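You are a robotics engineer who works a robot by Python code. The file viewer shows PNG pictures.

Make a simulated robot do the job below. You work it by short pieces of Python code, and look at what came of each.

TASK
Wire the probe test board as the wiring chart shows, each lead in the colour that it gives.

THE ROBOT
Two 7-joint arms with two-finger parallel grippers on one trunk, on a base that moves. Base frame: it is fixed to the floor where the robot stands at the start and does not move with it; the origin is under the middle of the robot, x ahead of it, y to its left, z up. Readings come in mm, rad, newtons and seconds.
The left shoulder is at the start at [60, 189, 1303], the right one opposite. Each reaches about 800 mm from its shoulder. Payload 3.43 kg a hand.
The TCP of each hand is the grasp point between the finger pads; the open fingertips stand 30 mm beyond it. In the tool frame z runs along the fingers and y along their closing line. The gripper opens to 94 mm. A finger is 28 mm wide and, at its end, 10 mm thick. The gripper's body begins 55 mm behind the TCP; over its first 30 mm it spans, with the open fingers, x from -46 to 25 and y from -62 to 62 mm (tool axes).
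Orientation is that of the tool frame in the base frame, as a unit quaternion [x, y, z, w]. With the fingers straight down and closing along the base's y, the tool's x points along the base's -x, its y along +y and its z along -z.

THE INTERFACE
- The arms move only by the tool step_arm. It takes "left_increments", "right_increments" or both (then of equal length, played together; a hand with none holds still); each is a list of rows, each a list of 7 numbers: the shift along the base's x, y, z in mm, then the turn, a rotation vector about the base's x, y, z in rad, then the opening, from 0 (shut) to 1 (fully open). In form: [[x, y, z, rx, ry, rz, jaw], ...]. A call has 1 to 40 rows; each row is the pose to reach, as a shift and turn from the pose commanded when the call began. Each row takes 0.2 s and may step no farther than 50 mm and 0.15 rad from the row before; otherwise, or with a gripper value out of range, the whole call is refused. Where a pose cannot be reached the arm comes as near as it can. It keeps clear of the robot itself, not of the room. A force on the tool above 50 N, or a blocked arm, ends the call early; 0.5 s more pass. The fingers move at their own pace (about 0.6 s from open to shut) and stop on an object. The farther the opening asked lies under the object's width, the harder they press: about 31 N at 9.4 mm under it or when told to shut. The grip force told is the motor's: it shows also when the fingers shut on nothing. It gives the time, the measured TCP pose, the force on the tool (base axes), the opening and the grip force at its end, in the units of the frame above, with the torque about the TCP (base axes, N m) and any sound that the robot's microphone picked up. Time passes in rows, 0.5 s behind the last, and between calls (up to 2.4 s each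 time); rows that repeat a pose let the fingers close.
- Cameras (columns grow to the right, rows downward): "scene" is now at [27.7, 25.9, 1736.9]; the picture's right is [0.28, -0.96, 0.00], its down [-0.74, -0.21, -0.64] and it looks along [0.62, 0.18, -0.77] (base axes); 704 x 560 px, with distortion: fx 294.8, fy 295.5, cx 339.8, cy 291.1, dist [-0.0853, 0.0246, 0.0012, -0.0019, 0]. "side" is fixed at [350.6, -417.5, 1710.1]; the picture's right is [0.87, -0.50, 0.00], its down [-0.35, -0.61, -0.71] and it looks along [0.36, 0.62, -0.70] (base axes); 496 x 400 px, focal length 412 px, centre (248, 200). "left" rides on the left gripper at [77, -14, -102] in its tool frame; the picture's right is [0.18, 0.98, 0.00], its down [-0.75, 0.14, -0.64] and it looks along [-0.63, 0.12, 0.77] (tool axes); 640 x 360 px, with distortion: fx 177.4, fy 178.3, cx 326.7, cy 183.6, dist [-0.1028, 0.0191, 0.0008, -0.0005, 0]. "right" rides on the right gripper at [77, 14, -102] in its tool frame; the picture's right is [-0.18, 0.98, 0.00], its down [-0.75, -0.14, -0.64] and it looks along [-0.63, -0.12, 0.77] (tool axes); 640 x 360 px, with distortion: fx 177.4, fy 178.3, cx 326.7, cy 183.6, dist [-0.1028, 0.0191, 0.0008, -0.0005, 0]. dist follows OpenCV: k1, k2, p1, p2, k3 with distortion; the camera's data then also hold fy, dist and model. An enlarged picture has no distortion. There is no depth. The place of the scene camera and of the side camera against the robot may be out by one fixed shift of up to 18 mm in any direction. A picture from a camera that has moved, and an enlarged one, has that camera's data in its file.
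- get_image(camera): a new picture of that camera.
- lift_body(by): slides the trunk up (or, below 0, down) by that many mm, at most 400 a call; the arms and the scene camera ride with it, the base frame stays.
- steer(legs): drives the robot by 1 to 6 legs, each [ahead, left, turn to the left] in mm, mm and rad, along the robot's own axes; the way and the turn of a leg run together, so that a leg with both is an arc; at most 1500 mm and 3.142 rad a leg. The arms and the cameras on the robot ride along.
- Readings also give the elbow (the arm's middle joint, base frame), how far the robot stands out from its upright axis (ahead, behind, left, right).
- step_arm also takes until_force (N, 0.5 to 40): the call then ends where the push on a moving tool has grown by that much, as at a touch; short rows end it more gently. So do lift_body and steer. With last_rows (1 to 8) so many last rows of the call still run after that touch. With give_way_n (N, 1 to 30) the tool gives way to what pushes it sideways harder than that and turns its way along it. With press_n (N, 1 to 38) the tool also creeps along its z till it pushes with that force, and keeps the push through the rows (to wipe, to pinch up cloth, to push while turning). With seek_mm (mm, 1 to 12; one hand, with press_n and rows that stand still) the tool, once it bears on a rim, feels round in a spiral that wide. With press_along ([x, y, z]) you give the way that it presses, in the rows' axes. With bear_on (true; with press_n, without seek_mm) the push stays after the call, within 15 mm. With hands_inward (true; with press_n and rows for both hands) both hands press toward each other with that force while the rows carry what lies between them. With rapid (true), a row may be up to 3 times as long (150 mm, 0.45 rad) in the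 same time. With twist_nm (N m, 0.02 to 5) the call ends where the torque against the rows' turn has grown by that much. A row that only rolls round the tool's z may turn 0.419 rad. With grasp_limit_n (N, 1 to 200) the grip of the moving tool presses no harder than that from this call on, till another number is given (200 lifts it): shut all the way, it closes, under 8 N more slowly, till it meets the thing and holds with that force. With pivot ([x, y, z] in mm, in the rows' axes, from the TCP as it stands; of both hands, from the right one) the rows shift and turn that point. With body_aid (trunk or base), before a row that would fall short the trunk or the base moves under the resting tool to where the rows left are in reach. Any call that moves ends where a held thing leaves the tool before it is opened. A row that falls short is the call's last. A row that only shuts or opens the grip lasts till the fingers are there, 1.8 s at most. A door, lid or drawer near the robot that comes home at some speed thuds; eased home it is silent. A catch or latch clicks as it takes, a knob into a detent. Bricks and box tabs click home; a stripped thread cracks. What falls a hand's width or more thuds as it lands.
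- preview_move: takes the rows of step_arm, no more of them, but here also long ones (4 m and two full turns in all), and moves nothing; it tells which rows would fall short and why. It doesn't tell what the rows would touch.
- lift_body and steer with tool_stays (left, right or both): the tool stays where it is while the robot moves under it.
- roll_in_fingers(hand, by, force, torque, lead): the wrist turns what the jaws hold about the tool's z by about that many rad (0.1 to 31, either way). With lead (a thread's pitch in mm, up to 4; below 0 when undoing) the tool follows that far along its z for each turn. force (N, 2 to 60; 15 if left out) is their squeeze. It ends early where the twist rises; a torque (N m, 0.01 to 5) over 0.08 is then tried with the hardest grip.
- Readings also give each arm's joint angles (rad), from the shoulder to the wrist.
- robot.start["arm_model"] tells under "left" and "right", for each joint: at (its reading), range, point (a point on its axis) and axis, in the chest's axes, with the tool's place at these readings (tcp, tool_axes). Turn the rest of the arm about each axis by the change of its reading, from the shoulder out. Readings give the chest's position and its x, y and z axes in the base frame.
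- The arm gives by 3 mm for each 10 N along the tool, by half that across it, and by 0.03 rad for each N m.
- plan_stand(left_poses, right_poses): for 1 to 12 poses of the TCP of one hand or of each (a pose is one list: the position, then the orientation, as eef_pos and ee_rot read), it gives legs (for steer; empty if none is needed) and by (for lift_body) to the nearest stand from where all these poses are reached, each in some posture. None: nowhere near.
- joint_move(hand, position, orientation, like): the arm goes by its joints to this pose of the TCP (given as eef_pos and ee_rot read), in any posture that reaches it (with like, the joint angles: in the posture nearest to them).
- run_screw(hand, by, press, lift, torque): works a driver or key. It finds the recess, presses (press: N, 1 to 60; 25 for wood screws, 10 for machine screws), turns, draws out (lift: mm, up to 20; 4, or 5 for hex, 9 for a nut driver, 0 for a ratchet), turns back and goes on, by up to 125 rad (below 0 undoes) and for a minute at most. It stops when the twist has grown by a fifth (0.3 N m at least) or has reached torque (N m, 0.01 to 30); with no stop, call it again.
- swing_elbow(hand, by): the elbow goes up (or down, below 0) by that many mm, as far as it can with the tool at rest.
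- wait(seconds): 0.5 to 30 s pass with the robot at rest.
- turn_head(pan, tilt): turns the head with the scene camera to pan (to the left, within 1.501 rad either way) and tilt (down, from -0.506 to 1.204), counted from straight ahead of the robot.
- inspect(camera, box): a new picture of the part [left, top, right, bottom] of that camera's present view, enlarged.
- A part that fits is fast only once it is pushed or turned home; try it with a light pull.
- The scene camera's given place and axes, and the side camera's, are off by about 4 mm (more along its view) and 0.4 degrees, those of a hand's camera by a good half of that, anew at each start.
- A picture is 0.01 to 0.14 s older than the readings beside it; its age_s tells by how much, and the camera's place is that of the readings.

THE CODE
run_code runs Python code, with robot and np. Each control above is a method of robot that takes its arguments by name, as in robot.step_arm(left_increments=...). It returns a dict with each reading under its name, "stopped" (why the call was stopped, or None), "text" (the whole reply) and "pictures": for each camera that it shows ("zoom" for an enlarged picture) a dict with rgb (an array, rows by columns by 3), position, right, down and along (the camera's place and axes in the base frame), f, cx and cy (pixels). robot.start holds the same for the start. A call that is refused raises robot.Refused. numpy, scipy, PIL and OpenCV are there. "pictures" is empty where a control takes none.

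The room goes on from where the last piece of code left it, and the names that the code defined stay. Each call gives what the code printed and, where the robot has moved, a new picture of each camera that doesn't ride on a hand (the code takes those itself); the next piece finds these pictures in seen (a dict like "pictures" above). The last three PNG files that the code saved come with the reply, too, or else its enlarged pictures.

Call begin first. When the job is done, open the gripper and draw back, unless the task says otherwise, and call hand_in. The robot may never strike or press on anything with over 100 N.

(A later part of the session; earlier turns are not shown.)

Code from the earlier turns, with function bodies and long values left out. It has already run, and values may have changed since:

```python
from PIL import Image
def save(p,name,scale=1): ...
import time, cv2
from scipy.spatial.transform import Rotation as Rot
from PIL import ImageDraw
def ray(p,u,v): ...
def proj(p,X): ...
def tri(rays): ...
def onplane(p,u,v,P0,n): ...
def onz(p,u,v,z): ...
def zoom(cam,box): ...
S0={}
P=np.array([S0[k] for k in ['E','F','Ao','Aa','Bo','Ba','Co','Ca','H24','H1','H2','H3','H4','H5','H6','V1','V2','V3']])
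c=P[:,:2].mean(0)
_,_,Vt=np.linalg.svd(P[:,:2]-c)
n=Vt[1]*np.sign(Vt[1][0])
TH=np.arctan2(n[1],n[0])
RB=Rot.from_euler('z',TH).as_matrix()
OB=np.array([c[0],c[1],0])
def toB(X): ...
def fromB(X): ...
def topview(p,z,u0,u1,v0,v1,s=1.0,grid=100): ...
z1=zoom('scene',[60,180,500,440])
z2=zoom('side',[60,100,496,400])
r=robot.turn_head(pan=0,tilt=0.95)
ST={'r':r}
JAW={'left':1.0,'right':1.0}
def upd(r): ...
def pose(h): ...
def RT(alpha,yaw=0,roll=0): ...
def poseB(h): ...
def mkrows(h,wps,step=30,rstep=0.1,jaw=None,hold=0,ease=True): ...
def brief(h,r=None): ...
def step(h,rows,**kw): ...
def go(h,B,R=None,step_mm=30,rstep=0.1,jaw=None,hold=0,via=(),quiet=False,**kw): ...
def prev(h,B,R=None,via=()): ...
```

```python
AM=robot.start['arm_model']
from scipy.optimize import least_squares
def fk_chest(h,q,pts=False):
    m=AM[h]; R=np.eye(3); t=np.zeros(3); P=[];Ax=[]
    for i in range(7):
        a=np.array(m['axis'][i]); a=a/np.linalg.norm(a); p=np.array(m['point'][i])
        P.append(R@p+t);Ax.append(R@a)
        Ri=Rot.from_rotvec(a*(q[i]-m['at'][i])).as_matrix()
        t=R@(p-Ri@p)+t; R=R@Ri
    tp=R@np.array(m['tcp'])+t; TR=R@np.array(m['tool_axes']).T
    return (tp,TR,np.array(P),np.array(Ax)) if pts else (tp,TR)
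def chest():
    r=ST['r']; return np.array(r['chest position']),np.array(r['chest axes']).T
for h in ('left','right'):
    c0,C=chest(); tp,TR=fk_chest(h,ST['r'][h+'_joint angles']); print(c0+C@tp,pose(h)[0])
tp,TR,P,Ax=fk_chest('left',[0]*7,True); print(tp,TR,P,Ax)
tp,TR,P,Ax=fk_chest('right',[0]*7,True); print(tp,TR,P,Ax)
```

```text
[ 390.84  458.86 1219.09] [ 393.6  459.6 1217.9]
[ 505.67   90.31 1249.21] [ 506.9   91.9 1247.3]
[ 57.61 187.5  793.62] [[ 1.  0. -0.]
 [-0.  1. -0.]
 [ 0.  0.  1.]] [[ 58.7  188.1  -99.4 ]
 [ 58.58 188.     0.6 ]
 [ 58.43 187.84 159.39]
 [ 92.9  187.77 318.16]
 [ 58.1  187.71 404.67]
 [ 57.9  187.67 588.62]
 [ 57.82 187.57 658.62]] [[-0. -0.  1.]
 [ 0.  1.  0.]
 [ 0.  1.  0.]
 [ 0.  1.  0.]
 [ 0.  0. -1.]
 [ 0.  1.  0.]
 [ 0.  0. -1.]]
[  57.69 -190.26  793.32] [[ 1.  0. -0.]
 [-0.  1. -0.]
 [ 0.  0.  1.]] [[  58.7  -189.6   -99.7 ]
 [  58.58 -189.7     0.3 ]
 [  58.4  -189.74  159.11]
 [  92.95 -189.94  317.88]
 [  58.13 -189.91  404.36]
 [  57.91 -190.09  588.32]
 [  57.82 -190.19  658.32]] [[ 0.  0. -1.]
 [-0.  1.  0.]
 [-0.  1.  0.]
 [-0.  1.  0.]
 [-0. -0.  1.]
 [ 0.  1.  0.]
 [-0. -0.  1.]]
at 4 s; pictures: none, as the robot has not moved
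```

```python
def ik_all(h,p,R,dz=0,ch=None,phis=np.radians(np.arange(60,200,3))):
    c0,C=ch or chest(); c0=c0+np.array([0,0,dz])
    pc=C.T@(p-c0); Rc=C.T@R
    w=pc-205*Rc[:,2]; sh=np.array([58.6,188 if h=='left' else -189.7,0.4]); d=w-sh
    yaw=np.arctan2(d[1],d[0]); D=np.hypot(d[0],d[1]); H=d[2]; out=[]
    rg=np.array(AM[h]['range'])
    for ph in phis:
        # forearm: (-35,270.4) in (x,z)
        ex=D-(-35*np.cos(ph)+270.4*np.sin(ph)); ez=H-(35*np.sin(ph)+270.4*np.cos(ph))
        L1=158.8;L2=np.hypot(34.5,158.8);off=np.arctan2(34.5,158.8); rr=np.hypot(ex,ez)
        cs=(rr*rr-L1*L1-L2*L2)/(2*L1*L2)
        if abs(cs)>1: continue
        for sg in (1,-1):
            g=sg*np.arccos(cs); q2=np.arctan2(ex,ez)-np.arctan2(L2*np.sin(g),L1+L2*np.cos(g)); q3=g-off; q4=ph-q2-q3
            Rw=(Rot.from_euler('z',yaw)*Rot.from_euler('y',ph)).as_matrix().T@Rc
            a,b,c_=Rot.from_matrix(Rw).as_euler('ZYZ')
            for (a1,b1,c1) in ((a,b,c_),(a+np.pi,-b,c_+np.pi)):
                wr=lambda x:(x+np.pi)%(2*np.pi)-np.pi
                q=np.array([yaw if h=='left' else -yaw,q2,q3,q4,wr(-a1 if h=='left' else a1),b1,wr(-c1)])
                m=np.min(np.minimum(q-rg[:,0],rg[:,1]-q))
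                if m>0: out.append((np.degrees(ph),q,m))
    return out
import warnings; warnings.filterwarnings('ignore')
o=ik_all('right',fromB([-35,-100,925]),RT(45,20),-150); 
c0,C=chest()
for x in o[:3]:
    tp,TR=fk_chest('right',x[1]); print(x, toB(c0+C@tp-[0,0,150]), np.abs(C@TR-RT(45,20)).max())
o=ik_all('left',fromB([-35,100,925]),RT(45,20),-150); 
for x in o[:3]:
    tp,TR=fk_chest('left',x[1]); print(x, toB(c0+C@tp-[0,0,150]), np.abs(C@TR-RT(45,20)).max())
for dz in (0,-100,-200,-300):
    print(dz)
    for B in ([-35,-150,925],[-35,-150,1040],[-35,150,925],[-35,150,1040],[-150,-150,860],[-150,150,860],[-300,-150,860],[-200,-150,1150]):
        o=[x for x in ik_all('right',fromB(B),RT(45),dz) if x[2]>0.08]
        print('  ',B,(round(min(x[0] for x in o)),round(max(x[0] for x in o))) if o else None)
```

```text
(np.float64(117.0), array([0.  , 0.89, 1.07, 0.08, 0.64, 0.42, 0.84]), np.float64(0.04901913091928978)) [-35.   -99.82 925.21] 1.272963764094441
(np.float64(117.0), array([ 0.  ,  0.89,  1.07,  0.08, -2.51, -0.42, -2.3 ]), np.float64(0.04901913091928978)) [-34.96 -99.64 925.29] 1.2729693510179763
(np.float64(119.99999999999999), array([0.  , 0.87, 1.01, 0.22, 0.71, 0.38, 0.93]), np.float64(0.1821285595376192)) [-35.   -99.82 925.2 ] 1.3668805269370776
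(np.float64(114.00000000000001), array([-0.33,  1.09,  0.77,  0.13, -0.81,  0.66,  1.22]), np.float64(0.09518649451493433)) [-34.89 100.21 925.46] 0.0008693487773002717
(np.float64(114.00000000000001), array([-0.33,  1.09,  0.77,  0.13,  2.33, -0.66, -1.93]), np.float64(0.09518649451493433)) [-34.92 100.16 925.43] 0.0008746604022565885
(np.float64(117.0), array([-0.33,  1.07,  0.71,  0.26, -0.87,  0.63,  1.28]), np.float64(0.22525534547428228)) [-34.9  100.21 925.46] 0.0008741651162060826
0
   [-35, -150, 925] (129, 144)
   [-35, -150, 1040] (123, 141)
   [-35, 150, 925] None
   [-35, 150, 1040] None
   [-150, -150, 860] (150, 171)
   [-150, 150, 860] (132, 144)
   [-300, -150, 860] (180, 198)
   [-200, -150, 1150] (138, 159)
-100
   [-35, -150, 925] (126, 141)
   [-35, -150, 1040] (114, 132)
   [-35, 150, 925] None
   [-35, 150, 1040] (99, 108)
   [-150, -150, 860] (144, 171)
   [-150, 150, 860] (132, 147)
   [-300, -150, 860] (177, 198)
   [-200, -150, 1150] (129, 141)
-200
   [-35, -150, 925] (114, 135)
   [-35, -150, 1040] (102, 120)
   [-35, 150, 925] (102, 108)
   [-35, 150, 1040] (87, 93)
   [-150, -150, 860] (141, 162)
   [-150, 150, 860] (123, 144)
   [-300, -150, 860] (165, 192)
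   [-200, -150, 1150] (114, 120)
-300
   [-35, -150, 925] (102, 123)
   [-35, -150, 1040] (87, 105)
   [-35, 150, 925] (87, 96)
   [-35, 150, 1040] None
   [-150, -150, 860] (129, 150)
   [-150, 150, 860] (111, 132)
   [-300, -150, 860] (159, 171)
   [-200, -150, 1150] (96, 102)
at 4 s; pictures: none, as the robot has not moved
```

```python
def ik_all(h,p,R,dz=0,ch=None,phis=np.radians(np.arange(60,200,2))):
    c0,C=ch or chest(); c0=c0+np.array([0,0,dz])
    pc=C.T@(p-c0); Rc=C.T@R; sg_=-1 if h=='left' else 1
    w=pc-205*Rc[:,2]; sh=np.array([58.6,188 if h=='left' else -189.7,0.4]); d=w-sh
    yaw=np.arctan2(d[1],d[0]); D=np.hypot(d[0],d[1]); H=d[2]; out=[]
    rg=np.array(AM[h]['range']); wr=lambda x:(x+np.pi)%(2*np.pi)-np.pi
    for ph in phis:
        ex=D-(-35*np.cos(ph)+270.4*np.sin(ph)); ez=H-(35*np.sin(ph)+270.4*np.cos(ph))
        L1=158.8;L2=np.hypot(34.5,158.8);off=np.arctan2(34.5,158.8); rr=np.hypot(ex,ez)
        cs=(rr*rr-L1*L1-L2*L2)/(2*L1*L2)
        if abs(cs)>1: continue
        Rw=(Rot.from_euler('z',yaw)*Rot.from_euler('y',ph)).as_matrix().T@Rc
        a,b,c_=Rot.from_matrix(Rw).as_euler('ZYZ')
        for sg in (1,-1):
            g=sg*np.arccos(cs); q2=np.arctan2(ex,ez)-np.arctan2(L2*np.sin(g),L1+L2*np.cos(g)); q3=g-off; q4=ph-q2-q3
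            for (a1,b1,c1) in ((a,b,c_),(a+np.pi,-b,c_+np.pi)):
                q=np.array([-sg_*yaw,q2,q3,q4,wr(sg_*a1),b1,wr(sg_*c1)])
                m=np.min(np.minimum(q-rg[:,0],rg[:,1]-q))
                if m>0: out.append((np.degrees(ph),q,m))
    return out
go('left',[-260,300,1290],RT(20)); go('right',[-260,-150,1290],RT(20))
r=upd(robot.lift_body(by=-200)); brief('left'); brief('right'); print(r['left_joint angles'],r['right_joint angles'])
```

```text
l B[-261.29  302.12 1289.9 ] ang[19.95 -0.18 -0.07] F[-0.17  1.15  0.5 ] w94.0 g0.0 | left joints allow a turn about the tool's z of: [2.618, -3.316]
r B[-259.95 -150.36 1290.6 ] ang[19.65  0.2   0.16] F[ 0.05 -0.13  0.  ] w93.9 g0.0 | right joints allow a turn about the tool's z of: [2.967, -2.967]
l B[-262.5   300.78 1089.9 ] ang[19.95 -0.18 -0.07] F[ 0.35 -0.47 -0.2 ] w94.0 g0.0
r B[-260.49 -150.35 1091.6 ] ang[19.78  0.21  0.25] F[-0.57  0.45 -0.5 ] w93.9 g0.1
[0.204, 0.237, 0.038, 1.871, 0.119, 0.658, -0.291] [0.009, 0.195, 0.077, 1.873, 0.01, 0.651, -0.016]
at 12 s; pictures: scene, side
```

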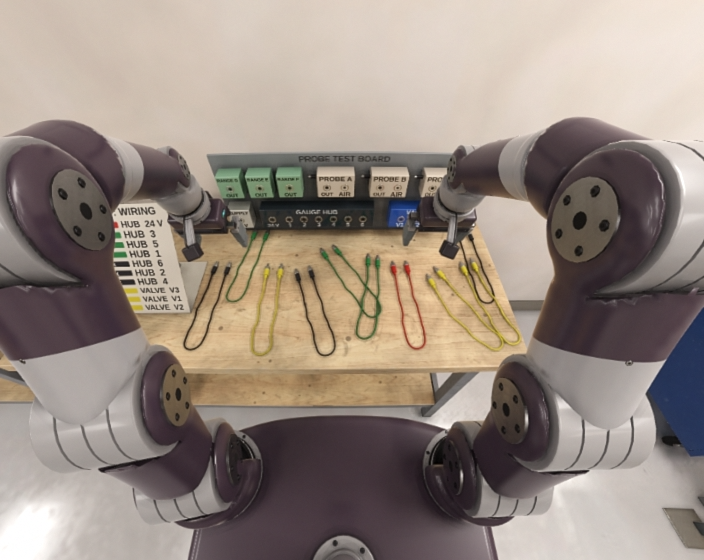

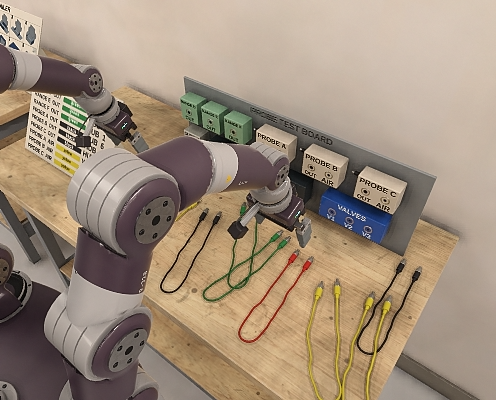

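```python
go('left',[-150,230,1040],RT(45),hold=2); go('right',[-150,-150,1040],RT(45),hold=2)
r=ST['r'];print(r['left_joint angles'],r['right_joint angles'])
def pic(c): return robot.get_image(camera=c)['pictures'][c]
pl=pic('left');pr=pic('right'); save(pl,'l.png',2); save(pr,'r.png',2)
print({k:v.tolist() if hasattr(v,'tolist') else v for k,v in pl.items() if k!='rgb'})
topview(zoom('scene',[150,170,560,400]),832,-500,100,-520,520,1.4).save('t.png')
```

```text
l B[-148.54  230.75 1039.2 ] ang[44.9   0.26  0.19] F[-0.82 -0.42  0.1 ] w94.0 g0.1 | left joints allow a turn about the tool's z of: [5.76, -5.76]
r B[-149.8  -148.44 1039.3 ] ang[44.83 -0.06  0.08] F[ 0.28 -0.12  0.4 ] w93.9 g0.0 | right joints allow a turn about the tool's z of: [5.76, -5.76]
[0.003, 0.297, 0.391, 1.67, 0.283, -0.003, -0.288] [0.003, 0.419, 0.152, 1.831, -0.012, -0.045, 0.012]
{'position': [529.5, 364.6, 1058.4], 'right': [-0.5001, 0.8566, -0.1271], 'down': [0.0196, 0.1579, 0.9872], 'along': [0.8657, 0.4913, -0.0957], 'f': 177.4, 'cx': 326.7, 'cy': 183.6, 'fy': 178.3, 'dist': [-0.1028, 0.0191, 0.0008, -0.0005, 0.0], 'model': 'radial', 'age_s': 0.04}
at 16 s; pictures: scene, side, l.png, r.png, t.png
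```

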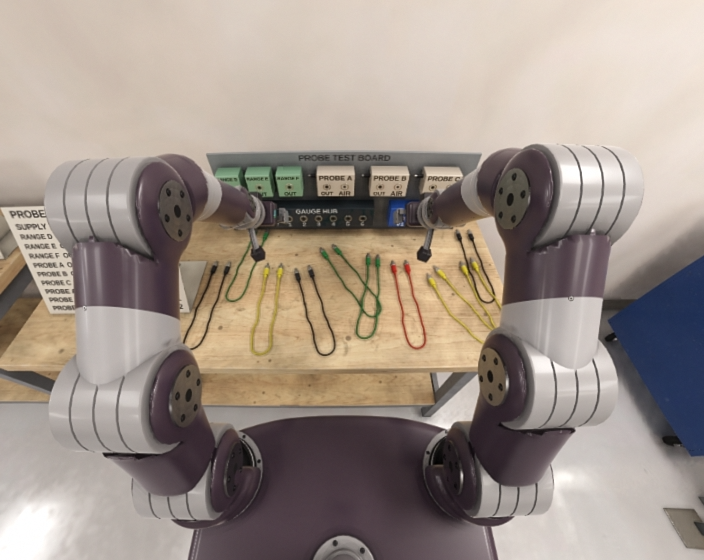

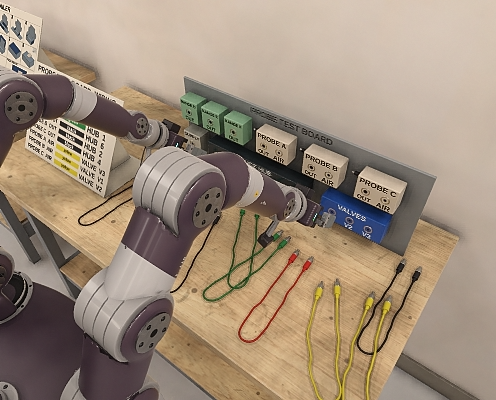

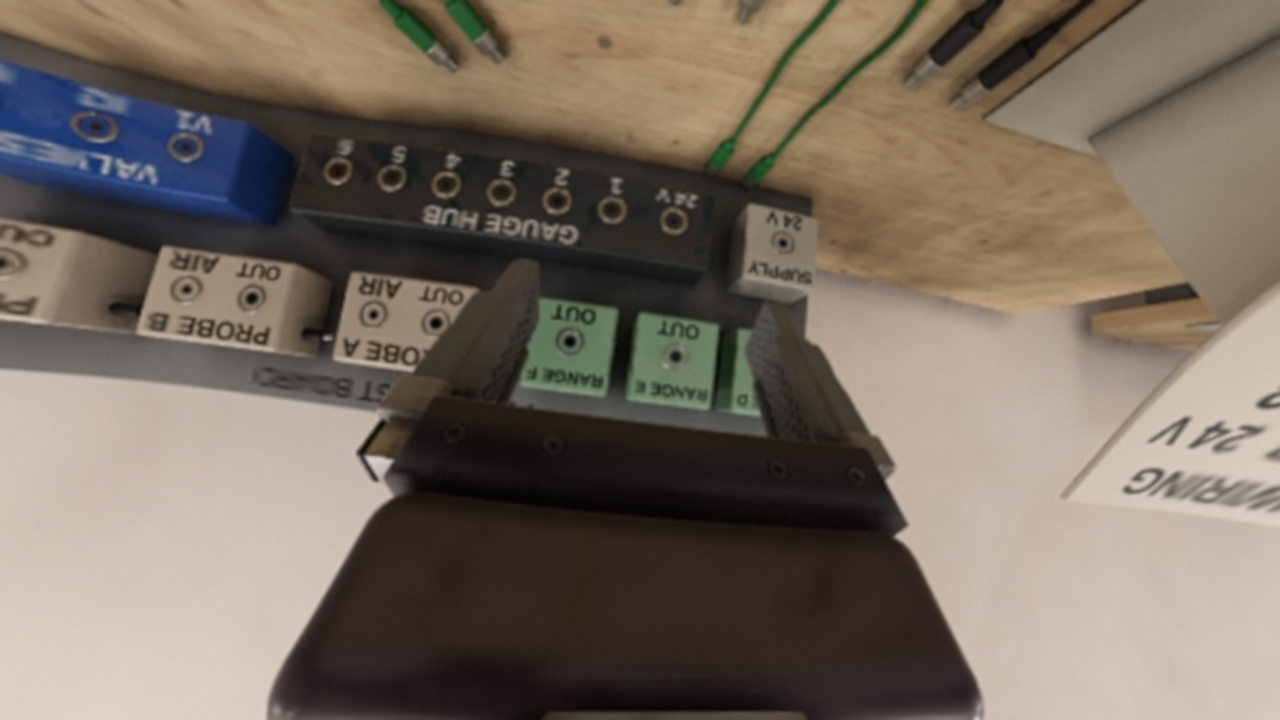

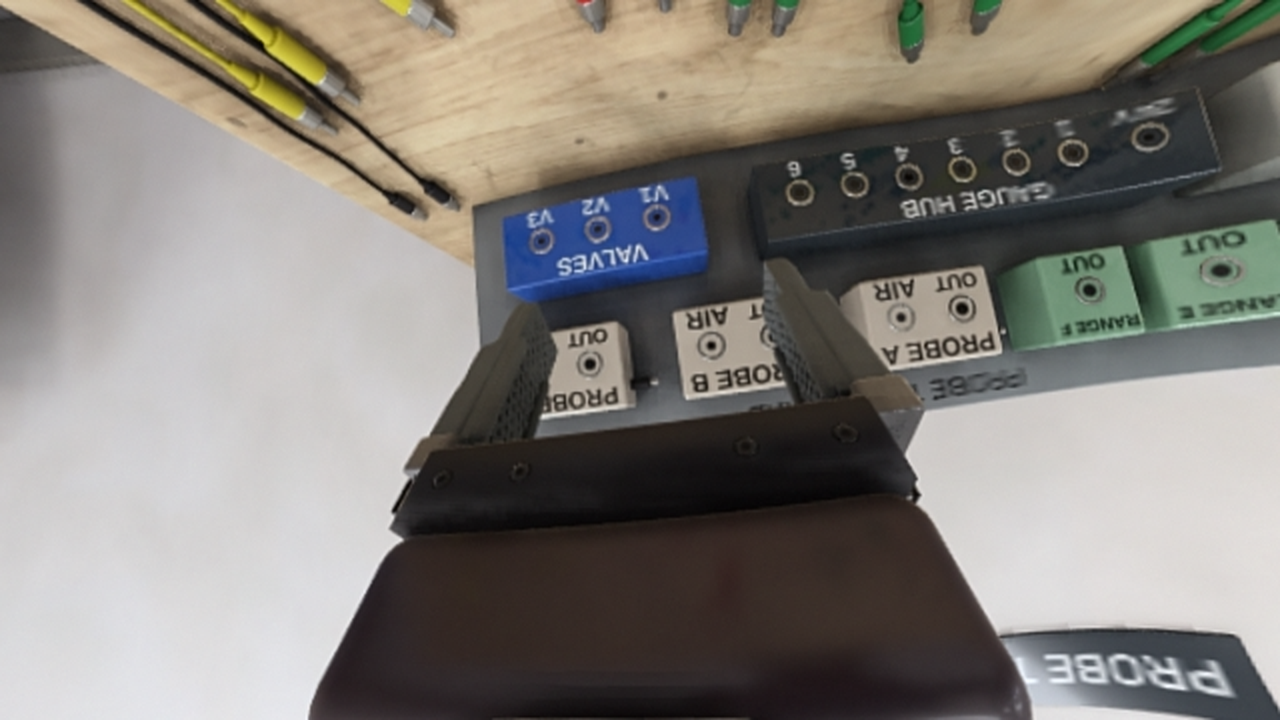

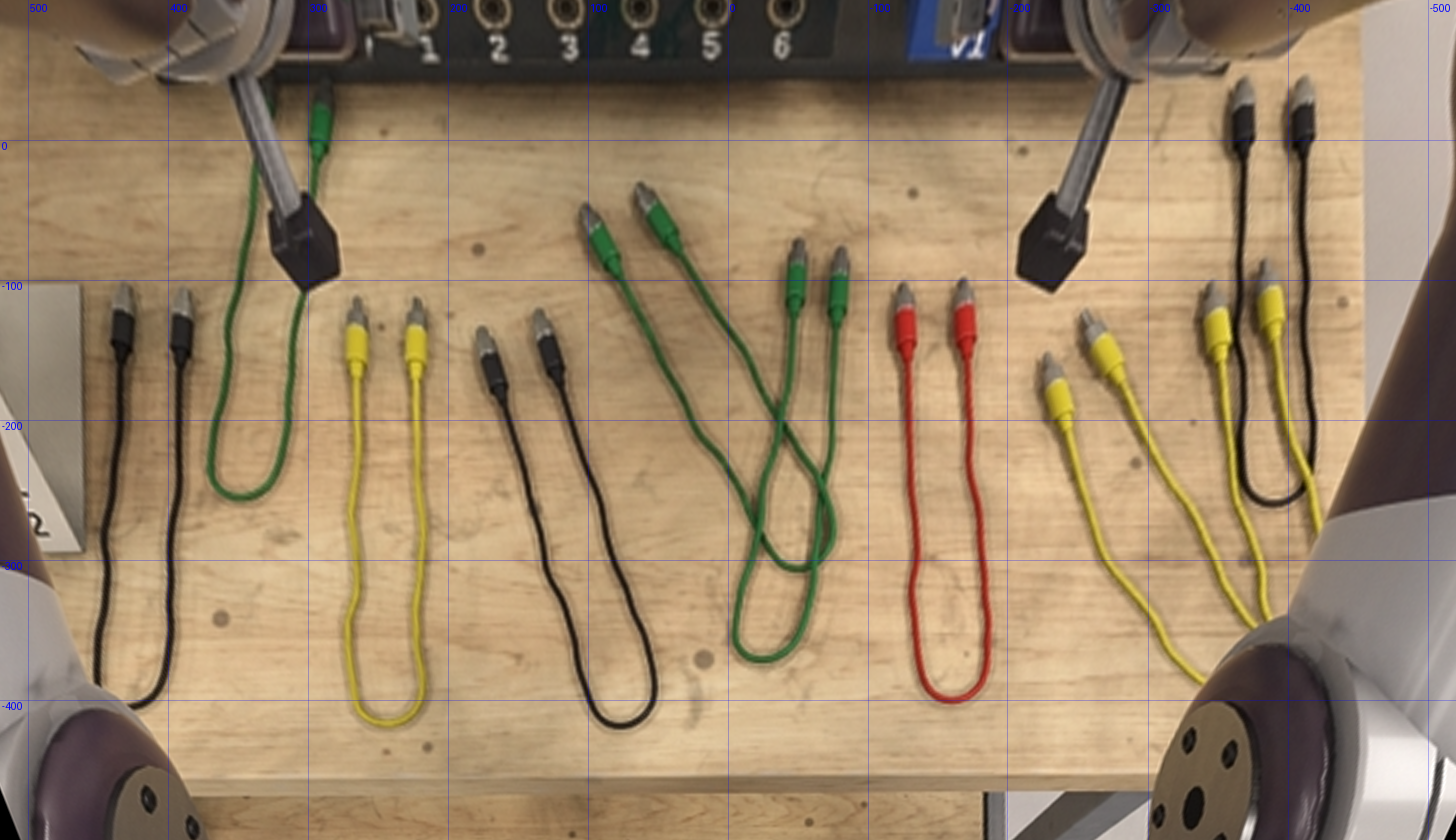

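```python
SK={k:toB(S0[k]) for k in ['E','F','Ao','Aa','Bo','Ba','Co','Ca','H24','H1','H2','H3','H4','H5','H6','V1','V2','V3']}
SK['D']=np.array([0,354.4,1026.]); SK['S']=np.array([0,354.4,912.])
def planeview(p,O,e1,e2,w,h,s):
    # O centre (base frame), e1 right, e2 down
    jj,ii=np.meshgrid(np.arange(int(w*s)),np.arange(int(h*s)))
    X=O+((jj-(int(w*s)-1)/2)/s)[...,None]*e1+((ii-(int(h*s)-1)/2)/s)[...,None]*e2
    uv=proj(p,X.reshape(-1,3)).reshape(X.shape[0],X.shape[1],2).astype(np.float32)
    return cv2.remap(p['rgb'],uv[...,0],uv[...,1],cv2.INTER_CUBIC)
EU,EV,EZ=RB[:,0],RB[:,1],RB[:,2]
def zoomat(cam,X,half,p=None,minw=107):
    p=p or pic(cam); uv=proj(p,X)[0]; H,W=p['rgb'].shape[:2]
    dist=(X-p['position'])@p['along']; hh=max(half*p['f']/dist, minw*H/W/2); hw=hh*W/H
    if not(0<uv[0]<W and 0<uv[1]<H) or dist<0: return None
    l=np.clip(uv[0]-hw,0,max(0,W-2*hw)); t=np.clip(uv[1]-hh,0,max(0,H-2*hh))
    return zoom(cam,[l,t,min(W,l+2*hw),min(H,t+2*hh)])
def ringfit(im,s,r0=8.5,r1=12.5,search=9):
    g=cv2.GaussianBlur(im.astype(np.float32),(0,0),1.0)
    gx=cv2.Sobel(g,cv2.CV_32F,1,0); gy=cv2.Sobel(g,cv2.CV_32F,0,1)
    n=im.shape[0]; c=(n-1)/2
    th=np.linspace(0,2*np.pi,72,endpoint=False); rs=np.arange(r0,r1,0.25)*s
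    cs,sn=np.cos(th),np.sin(th)
    def score(x,y):
        mx=(x+rs[:,None]*cs).astype(np.float32); my=(y+rs[:,None]*sn).astype(np.float32)
        a=cv2.remap(gx,mx,my,cv2.INTER_LINEAR)*cs[None,:,None]+cv2.remap(gy,mx,my,cv2.INTER_LINEAR)*sn[None,:,None]
        a=np.sign(a)*np.sqrt(np.abs(a))
        return float((a.mean(1)**2).sum())
    best=max(((score(c+dx*s,c+dy*s),dx,dy) for dx in np.arange(-search,search+.1,.75) for dy in np.arange(-search,search+.1,.75)))
    for st in (.25,.08):
        best=max(((score(c+dx*s,c+dy*s),dx,dy) for dx in best[1]+st*np.arange(-3,4) for dy in best[2]+st*np.arange(-3,4)))
    return best
def seesock(cam,k,p=None,search=9,s=5):
    X=fromB(SK[k]); z=zoomat(cam,X,30,p)
    if z is None: return None
    im=planeview(z,X,-EV,-EZ,50,50,s); sc,dx,dy=ringfit(im,s,5.5,12.5,search)
    Y=X-EV*dx-EZ*dy
    v=im.copy(); c=(im.shape[0]-1)/2
    cv2.circle(v,(int(round((c+dx*s)*16)),int(round((c+dy*s)*16))),int(13*s*16),(255,0,0),1,cv2.LINE_AA,4)
    cv2.circle(v,(int(round((c+dx*s)*16)),int(round((c+dy*s)*16))),16,(255,0,0),1,cv2.LINE_AA,4)
    cv2.putText(v,f"{k} {sc:.0f}",(3,15),0,.5,(255,0,0),1)
    return dict(k=k,cam=cam,sc=sc,Y=Y,o=np.array(z['position']),im=v,z=z)
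def sheet(ims,name,cols=6):
    h=max(i.shape[0] for i in ims);w=max(i.shape[1] for i in ims); rows=(len(ims)+cols-1)//cols
    S=np.zeros((rows*h,min(cols,len(ims))*w,3),np.uint8)
    for n,i in enumerate(ims): S[n//cols*h:n//cols*h+i.shape[0],n%cols*w:n%cols*w+i.shape[1]]=i
    Image.fromarray(S).save(name)
t0=time.time(); obs=[]
for cam,p,ks in (('left',pl,['S','H24','H1','H2','H3','H4','E','F','Aa']),('right',pr,['V1','V2','V3','H6','H5','H4','Co','Ba','Aa'])):
    for k in ks:
        o=seesock(cam,k,p); obs.append(o); print(cam,k,toB(o['Y'])-SK[k],round(o['sc']))
sheet([o['im'] for o in obs],'s.png'); print(time.time()-t0, robot.wait(seconds=0.5)['time_s'])
```

```text
left S [-0.   -3.33 -3.75] 967
left H24 [ 0.    0.17 -3.5 ] 3029
left H1 [-0.    1.42 -3.42] 4253
left H2 [-0.  3. -4.] 3967
left H3 [ 0.    4.5  -3.67] 3730
left H4 [-0.    5.58 -4.08] 3765
left E [ 0.   -0.08 -5.33] 1107
left F [ 0.    2.25 -6.17] 1246
left Aa [ 0.    6.17 -6.51] 1134
right V1 [ 0.    0.42 -5.5 ] 2401
right V2 [ 0.    1.92 -5.83] 2408
right V3 [-0.    3.25 -6.17] 2473
right H6 [-0.   -2.25 -5.42] 4521
right H5 [ 0.   -3.75 -5.5 ] 4505
right H4 [-0.   -4.59 -4.92] 4568
right Co [ 0.    3.   -8.67] 1725
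right Ba [ 0.    0.41 -9.34] 1578
right Aa [-0.   -3.42 -7.75] 1421
17.364190340042114 16.6
at 17 s; pictures: scene, side, s.png
```

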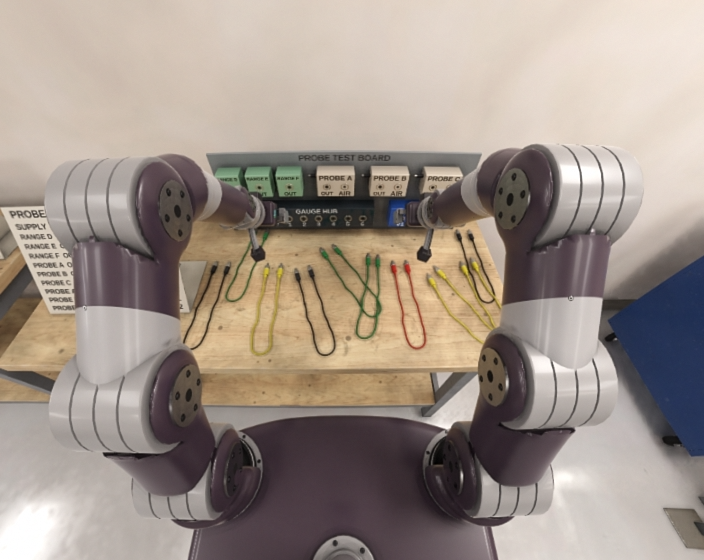

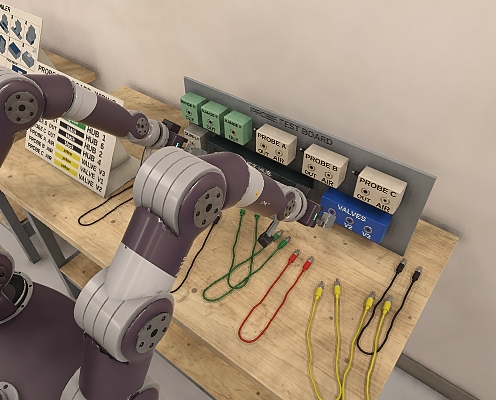

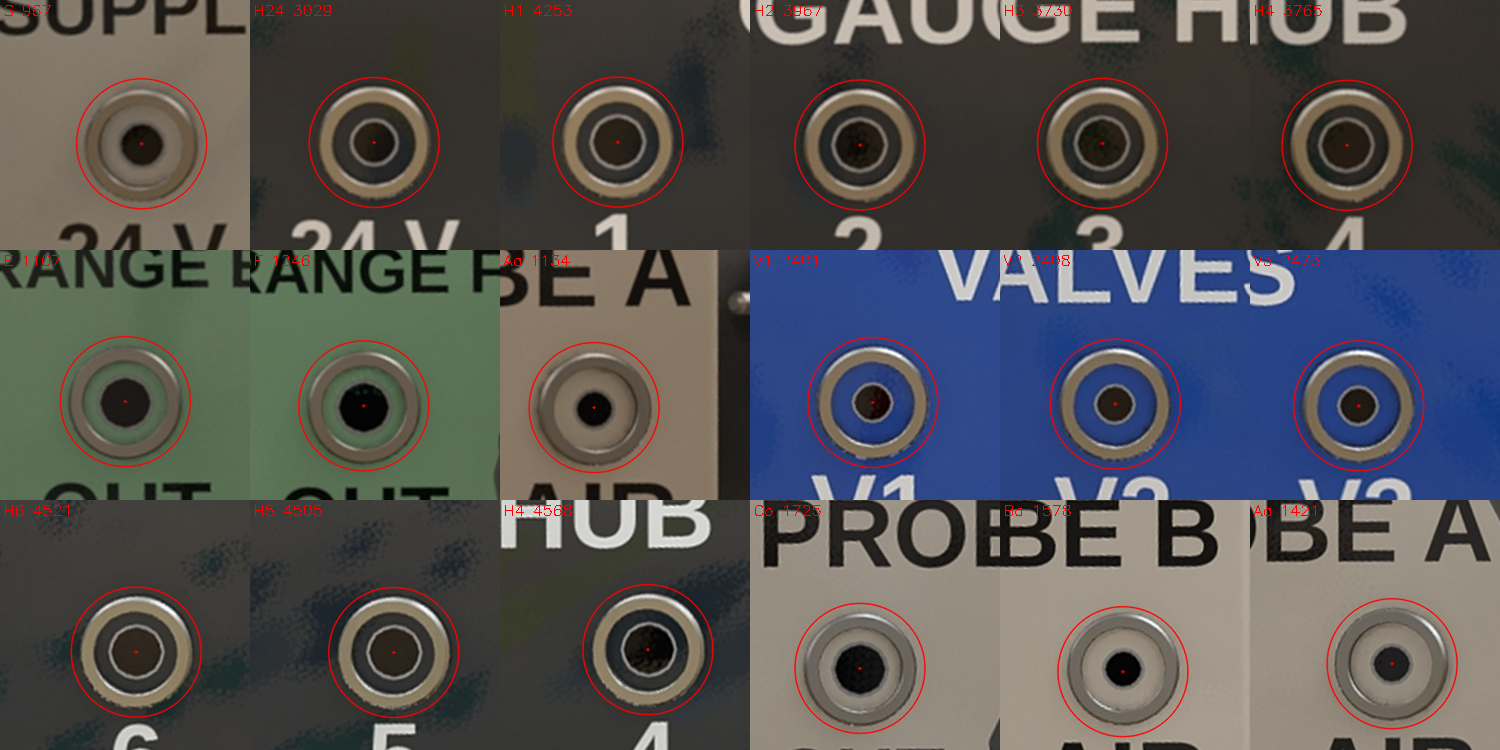

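```python
for k in SK:
    SK[k]=np.array([7.5,SK[k][1],908.5 if SK[k][2]<970 else 1022.5])
OBS=[]; NP=[0]
def visible(p,h,X):
    tp,R=pose(h); o=np.array(p['position']); 
    d=X-o
    if d@p['along']/np.linalg.norm(d)<0.6: return False
    uv=proj(p,X)[0]
    if not(25<uv[0]<615 and 25<uv[1]<185): return False
    w=ST['r'][h+'_gripper_width']/2
    for t in np.linspace(0.1,1,40):
        q=R.T@(o+d*t-tp)
        if abs(q[0])<22 and -60<q[2]<38 and w-8<abs(q[1])<w+24: return False
    return True
def survey(h,maxn=8,maxd=330,keys=None):
    p=pic(h); NP[0]+=1; out=[]
    ks=sorted([k for k in (keys or SK) if visible(p,h,fromB(SK[k])) and np.linalg.norm(fromB(SK[k])-p['position'])<maxd],key=lambda k:np.linalg.norm(fromB(SK[k])-p['position']))[:maxn]
    for k in ks:
        o=seesock(h,k,p,search=6); o.pop('z'); o['tp'],o['R']=pose(h); o['n']=NP[0]; OBS.append(o); out.append(o)
    print(h,[(o['k'],np.round(toB(o['Y'])-SK[o['k']],1)[1:].tolist()) for o in out])
    return out
upd(robot.wait(seconds=0.5))
ims=[]
ims+=survey('left'); ims+=survey('right')
for (bl,al),(br,ar) in [(([-70,300,1040],(45,0,0)),([-70,-200,1040],(45,0,0))),(([-70,300,960],(45,0,0)),([-70,-200,960],(45,0,0))),(([-90,160,1080],(30,0,0)),([-90,-90,1080],(30,0,0))),(([-80,130,990],(45,-25,0)),([-80,-230,990],(45,-20,0)))]:
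    go('left',bl,RT(*al),hold=3); go('right',br,RT(*ar),hold=3)
    ims+=survey('left'); ims+=survey('right')
sheet([cv2.resize(o['im'],(125,125),interpolation=cv2.INTER_AREA) for o in ims],'s.png',12)
```

```text
left [('F', [1.4, -1.8]), ('E', [1.2, -2.3]), ('H1', [0.9, -3.9]), ('H24', [1.2, -4.1]), ('H2', [1.3, -3.7])]
right [('Ba', [1.4, -3.8]), ('Co', [1.2, -2.7]), ('V1', [0.6, -4.8]), ('V2', [0.8, -4.7])]
l B[ -71.02  298.83 1038.8 ] ang[45.17 -0.11 -0.09] F[ 0.21  0.24 -0.1 ] w94.0 g0.1 | left joints allow a turn about the tool's z of: [2.618, -3.665]
r B[ -71.06 -200.29 1040.6 ] ang[45.31 -0.09 -0.12] F[ 0.37 -0.15  0.1 ] w93.9 g0.1 | right joints allow a turn about the tool's z of: [3.491, -2.618]
left [('E', [-1.1, -3.3]), ('H24', [-0.8, -5.7]), ('S', [-1.4, -5.8]), ('H1', [-1.3, -5.4]), ('H2', [-0.9, -5.2]), ('Ao', [-0.8, -2.9]), ('H3', [-0.8, -5.0])]
right [('Co', [1.4, -0.8]), ('V2', [0.9, -2.5]), ('V1', [0.8, -2.8]), ('V3', [0.7, -2.5]), ('H6', [1.3, -3.0])]
l B[-68.47 303.4  961.9 ] ang[44.92 -0.11 -0.04] F[ 0.37 -0.15  0.1 ] w94.0 g0.1 | left joints allow a turn about the tool's z of: [2.618, -4.538]
r B[ -68.06 -199.58  959.5 ] ang[45.07 -0.2  -0.03] F[ 0.95  0.47 -0.5 ] w93.9 g0.1 | right joints allow a turn about the tool's z of: [4.712, -2.618]
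left [('S', [-0.4, -5.0]), ('H2', [-0.4, -4.2]), ('H3', [-0.4, -4.0])]
right [('V2', [0.9, -2.8]), ('V1', [0.9, -3.0]), ('V3', [0.7, -2.6]), ('H6', [1.8, -3.8]), ('H5', [2.0, -3.8])]
l B[ -89.66  158.45 1079.8 ] ang[30.35  0.34 -0.23] F[-0.13 -0.05  0.  ] w94.0 g0.1 | left joints allow a turn about the tool's z of: [3.142, -2.793]
r B[ -90.1   -90.17 1081.3 ] ang[29.9  -0.08  0.09] F[0.21 0.78 0.  ] w93.9 g0.0 | right joints allow a turn about the tool's z of: [2.793, -3.142]
left [('F', [0.8, -4.8]), ('H2', [0.6, -7.0]), ('H3', [0.3, -7.0]), ('H1', [0.3, -7.0]), ('H4', [-0.1, -7.0]), ('Bo', [-0.7, -4.3]), ('H24', [1.1, -6.2])]
right [('Bo', [2.5, -3.8]), ('Ba', [2.4, -3.6]), ('Ao', [2.8, -4.4]), ('H6', [2.4, -6.1]), ('V1', [1.5, -5.7]), ('H5', [2.7, -6.3])]
l B[-80.56 129.23 989.6 ] ang[ 44.56 -24.97   0.13] F[-1.02 -0.12  0.3 ] w94.0 g0.0 | left joints allow a turn about the tool's z of: [2.269, -4.363]
r B[ -78.78 -231.4   987.5 ] ang[ 44.46 -19.52   0.13] F[ 0.06  0.41 -0.9 ] w93.9 g0.1 | right joints allow a turn about the tool's z of: [2.269, -4.363]
left [('H2', [-0.0, -5.3]), ('H1', [-0.3, -5.4]), ('H3', [-0.0, -5.1]), ('H24', [0.3, -5.7]), ('H4', [-0.3, -4.9])]
right [('V1', [-0.2, -5.3]), ('V2', [-0.5, -5.3]), ('V3', [-1.0, -5.2])]
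at 31 s; pictures: scene, side, s.png
```

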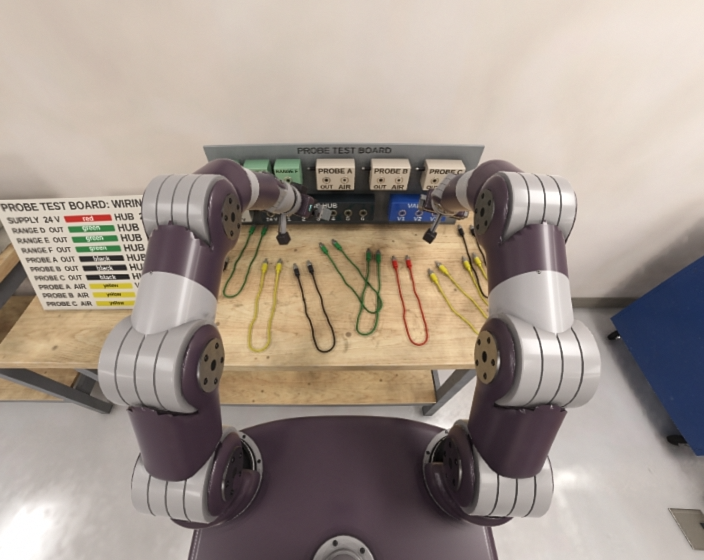

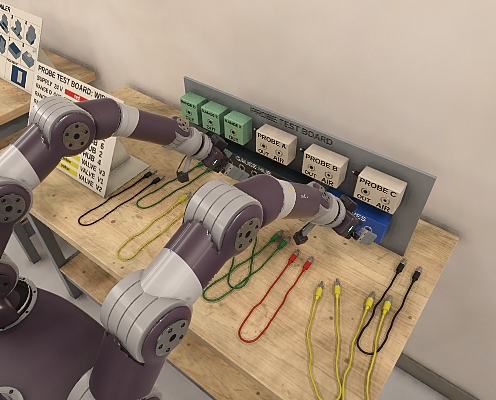

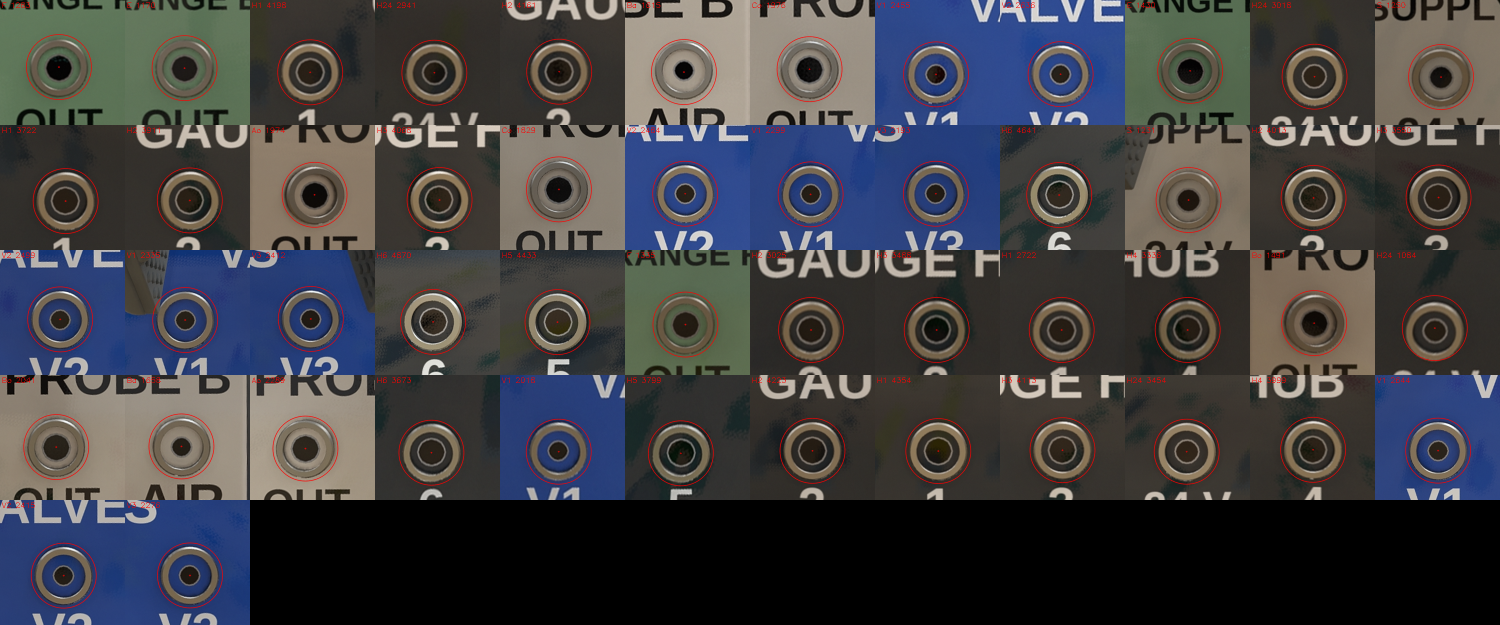

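```python
KS=list(SK); 
def BA(OBS,sp=0.7,sr=0.15,verbose=True):
    views=sorted(set(o['n'] for o in OBS)); vi={n:i for i,n in enumerate(views)}
    nk=len(KS); v0=np.array([SK[k][1] for k in KS]); up=np.array([SK[k][2]>970 for k in KS])
    D=[]
    for o in OBS:
        d=o['Y']-o['o']; dist=np.linalg.norm(d); D.append((KS.index(o['k']),0 if o['cam']=='left' else 1,vi[o['n']],o['R'].T@(o['o']-o['tp']),o['R'].T@d/dist,o['tp'],o['R']))
    def socks(x):
        v=v0+x[:nk]; z=np.where(up,1020+x[nk],905+x[nk+1]); u=7.5+x[nk+2]+x[nk+3]*v/300
        return np.stack([u,v,z],1)
    def res(x):
        Sx=fromB(socks(x)); cam=x[nk+4:nk+16].reshape(2,6); V=x[nk+16:].reshape(-1,6); out=[]
        Rc=Rot.from_rotvec(np.radians(cam[:,3:])).as_matrix(); Rv=Rot.from_rotvec(np.radians(V[:,3:])).as_matrix()
        for ki,c,n,ot,dt,tp,R in D:
            R2=Rv[n]@R; o=tp+V[n,:3]+R2@(ot+cam[c,:3]); d=R2@Rc[c]@dt
            out.append(np.cross(Sx[ki]-o,d)/0.2)
        return np.concatenate(out+[x[:nk]/1.5,(cam/[1.5,1.5,1.5,.2,.2,.2]).ravel(),(V/[sp,sp,sp,sr,sr,sr]).ravel()])
    s=least_squares(res,np.zeros(nk+16+6*len(views))); x=s.x
    sd=np.sqrt(np.diag(np.linalg.inv(s.jac.T@s.jac)))
    if verbose:
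        print('rms',np.sqrt((s.fun[:3*len(D)]**2).sum()/len(D))*.2)
        for k,X,e in zip(KS,socks(x),sd): print(k,X,round(e,2))
        print(sd[nk:nk+4]); print(x[nk+4:nk+16].reshape(2,6),sd[nk+4:nk+16].reshape(2,6)); print(x[nk+16:].reshape(-1,6))
    return dict(zip(KS,socks(x))),x[nk+4:nk+16].reshape(2,6)
SKn,CAM=BA(OBS)
for o in OBS[::6]: print(o['cam'],o['R'].T@(o['o']-o['tp']))
print(ST['r']['text'])
```

```text
rms 0.129231373043277
E [   5.57  267.62 1019.99] 0.54
F [   5.5   182.37 1019.99] 0.48
Ao [   5.41   77.06 1019.99] 0.53
Aa [   5.36   26.61 1019.99] 1.5
Bo [   5.28  -73.28 1019.99] 0.47
Ba [   5.23 -123.57 1019.99] 0.49
Co [   5.15 -224.22 1019.99] 0.58
Ca [   5.1  -274.64 1019.99] 1.5
H24 [  5.56 252.61 904.45] 0.51
H1 [  5.51 199.3  904.45] 0.46
H2 [  5.47 153.13 904.45] 0.43
H3 [  5.43 106.92 904.45] 0.42
H4 [  5.39  60.8  904.45] 0.43
H5 [  5.35  14.95 904.45] 0.48
H6 [  5.31 -31.2  904.45] 0.45
V1 [   5.21 -151.65  904.45] 0.47
V2 [   5.16 -203.91  904.45] 0.54
V3 [   5.12 -256.28  904.45] 0.64
D [   5.65  354.4  1019.99] 1.5
S [  5.65 353.02 904.45] 0.68
[1.05 1.09 0.93 0.67]
[[-0.09 -0.29 -0.86 -0.01  0.08  0.16]
 [ 1.7  -0.81 -1.07 -0.1  -0.06  0.19]] [[1.04 0.7  0.99 0.11 0.14 0.1 ]
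 [1.06 0.71 0.99 0.12 0.15 0.1 ]]
[[ 0.21 -0.65 -0.65 -0.01  0.09 -0.1 ]
 [-0.36 -0.08  0.9   0.09  0.01 -0.01]
 [-0.34  0.65  0.3   0.02 -0.02 -0.02]
 [-0.18 -0.3  -1.21 -0.03  0.05  0.04]
 [ 0.2   0.09 -0.22  0.07  0.03 -0.01]
 [-0.12  0.08 -0.96  0.02  0.07 -0.06]
 [ 0.23 -0.    0.55 -0.03 -0.04  0.12]
 [ 0.44 -0.75  0.58  0.   -0.07 -0.05]
 [-0.28 -0.01  0.14  0.03  0.02 -0.01]
 [ 0.3   0.72  0.58  0.01 -0.08  0.06]]
left [  76.19  -12.74 -102.67]
right [  76.68   12.81 -101.2 ]
left [  75.42  -14.41 -101.6 ]
right [  74.54   12.52 -101.28]
right [  75.78   12.41 -102.74]
left [  78.02  -14.37 -102.63]
right [  75.76   13.57 -100.18]
left [  77.29  -14.49 -101.64]
right [  75.65   12.98 -101.94]
time_s: 31.3
left_eef_pos: [743.4, 357.6, 989.8]
left_ee_rot: [0.02, 0.926, -0.006, 0.377]
left_ft_force: [0.7, 1.4, -1.5]
left_mean force: [-0.01, 0.2, 0.09]
left_ft_torque: [0.02, 0.02, -0.02]
left_gripper_width: 94.0
left_gripper_force: 0.1
left_joint angles: [-0.084, 0.581, 0.374, 1.271, 0.967, 0.295, -1.206]
left_elbow: [370.5, 290.6, 1277.9]
right_eef_pos: [883.0, 25.5, 987.5]
right_ee_rot: [-0.024, 0.925, 0.011, 0.378]
right_ft_force: [-0.1, 0.4, -0.9]
right_mean force: [0.48, -0.52, -0.19]
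right_ft_torque: [0.01, 0.03, 0.02]
right_gripper_width: 93.9
right_gripper_force: 0.1
right_joint angles: [0.072, 0.574, 0.368, 1.3, -0.953, 0.232, 1.138]
right_elbow: [516.5, -55.5, 1278.8]
right joints allow a turn about the tool's z of: [2.269, -4.363]
trunk travel left (down, up): [-652.0, 338.0]
robot x, y, heading: [164.8, 21.5, 0.396]
stands out: [715.0, 263.0, 259.0, 336.0]
chest position: [168.7, 20.8, 1079.1]
chest axes: [[0.9226, 0.3857, -0.0025], [-0.3857, 0.9226, 0.0003], [0.0024, 0.0007, 1.0]]
head pan, tilt: [-0.002, 0.949]
at 31 s; pictures: none, as the robot has not moved
```

```python
SK=SKn
for i in range(4):
    r=upd(robot.wait(seconds=0.5)); g=robot.get_image(camera='left'); p=g['pictures']['left']
    print(r['left_eef_pos'],r['left_ee_rot'],p['position'],p['along'].tolist(),r['left_joint angles'])
print(g.keys())
X=pose('right')[0]
z=zoomat('side',X+[0,0,30],110,minw=83); save(z,'a.png',2)
z=zoomat('left',X+[0,0,30],110); 
if z: save(z,'b.png',2)
```

```text
[743.4, 357.4, 989.8] [0.02, 0.926, -0.006, 0.377] [ 616.6  348.2 1008.5] [0.9912, 0.0797, -0.1064] [-0.084, 0.581, 0.374, 1.271, 0.967, 0.295, -1.204]
[743.4, 357.5, 989.9] [0.02, 0.926, -0.006, 0.377] [ 616.6  348.2 1008.5] [0.9912, 0.0797, -0.1064] [-0.084, 0.581, 0.374, 1.271, 0.967, 0.295, -1.204]
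[743.4, 357.5, 989.8] [0.02, 0.926, -0.006, 0.377] [ 616.6  348.2 1008.5] [0.9912, 0.0797, -0.1064] [-0.084, 0.581, 0.374, 1.271, 0.967, 0.295, -1.204]
[743.4, 357.5, 989.8] [0.02, 0.926, -0.006, 0.377] [ 616.6  348.2 1008.5] [0.9912, 0.0797, -0.1064] [-0.084, 0.581, 0.374, 1.271, 0.967, 0.295, -1.204]
dict_keys(['stopped', 'text', 'taken', 'pictures'])
at 33 s; pictures: scene, side, a.png, b.png
```

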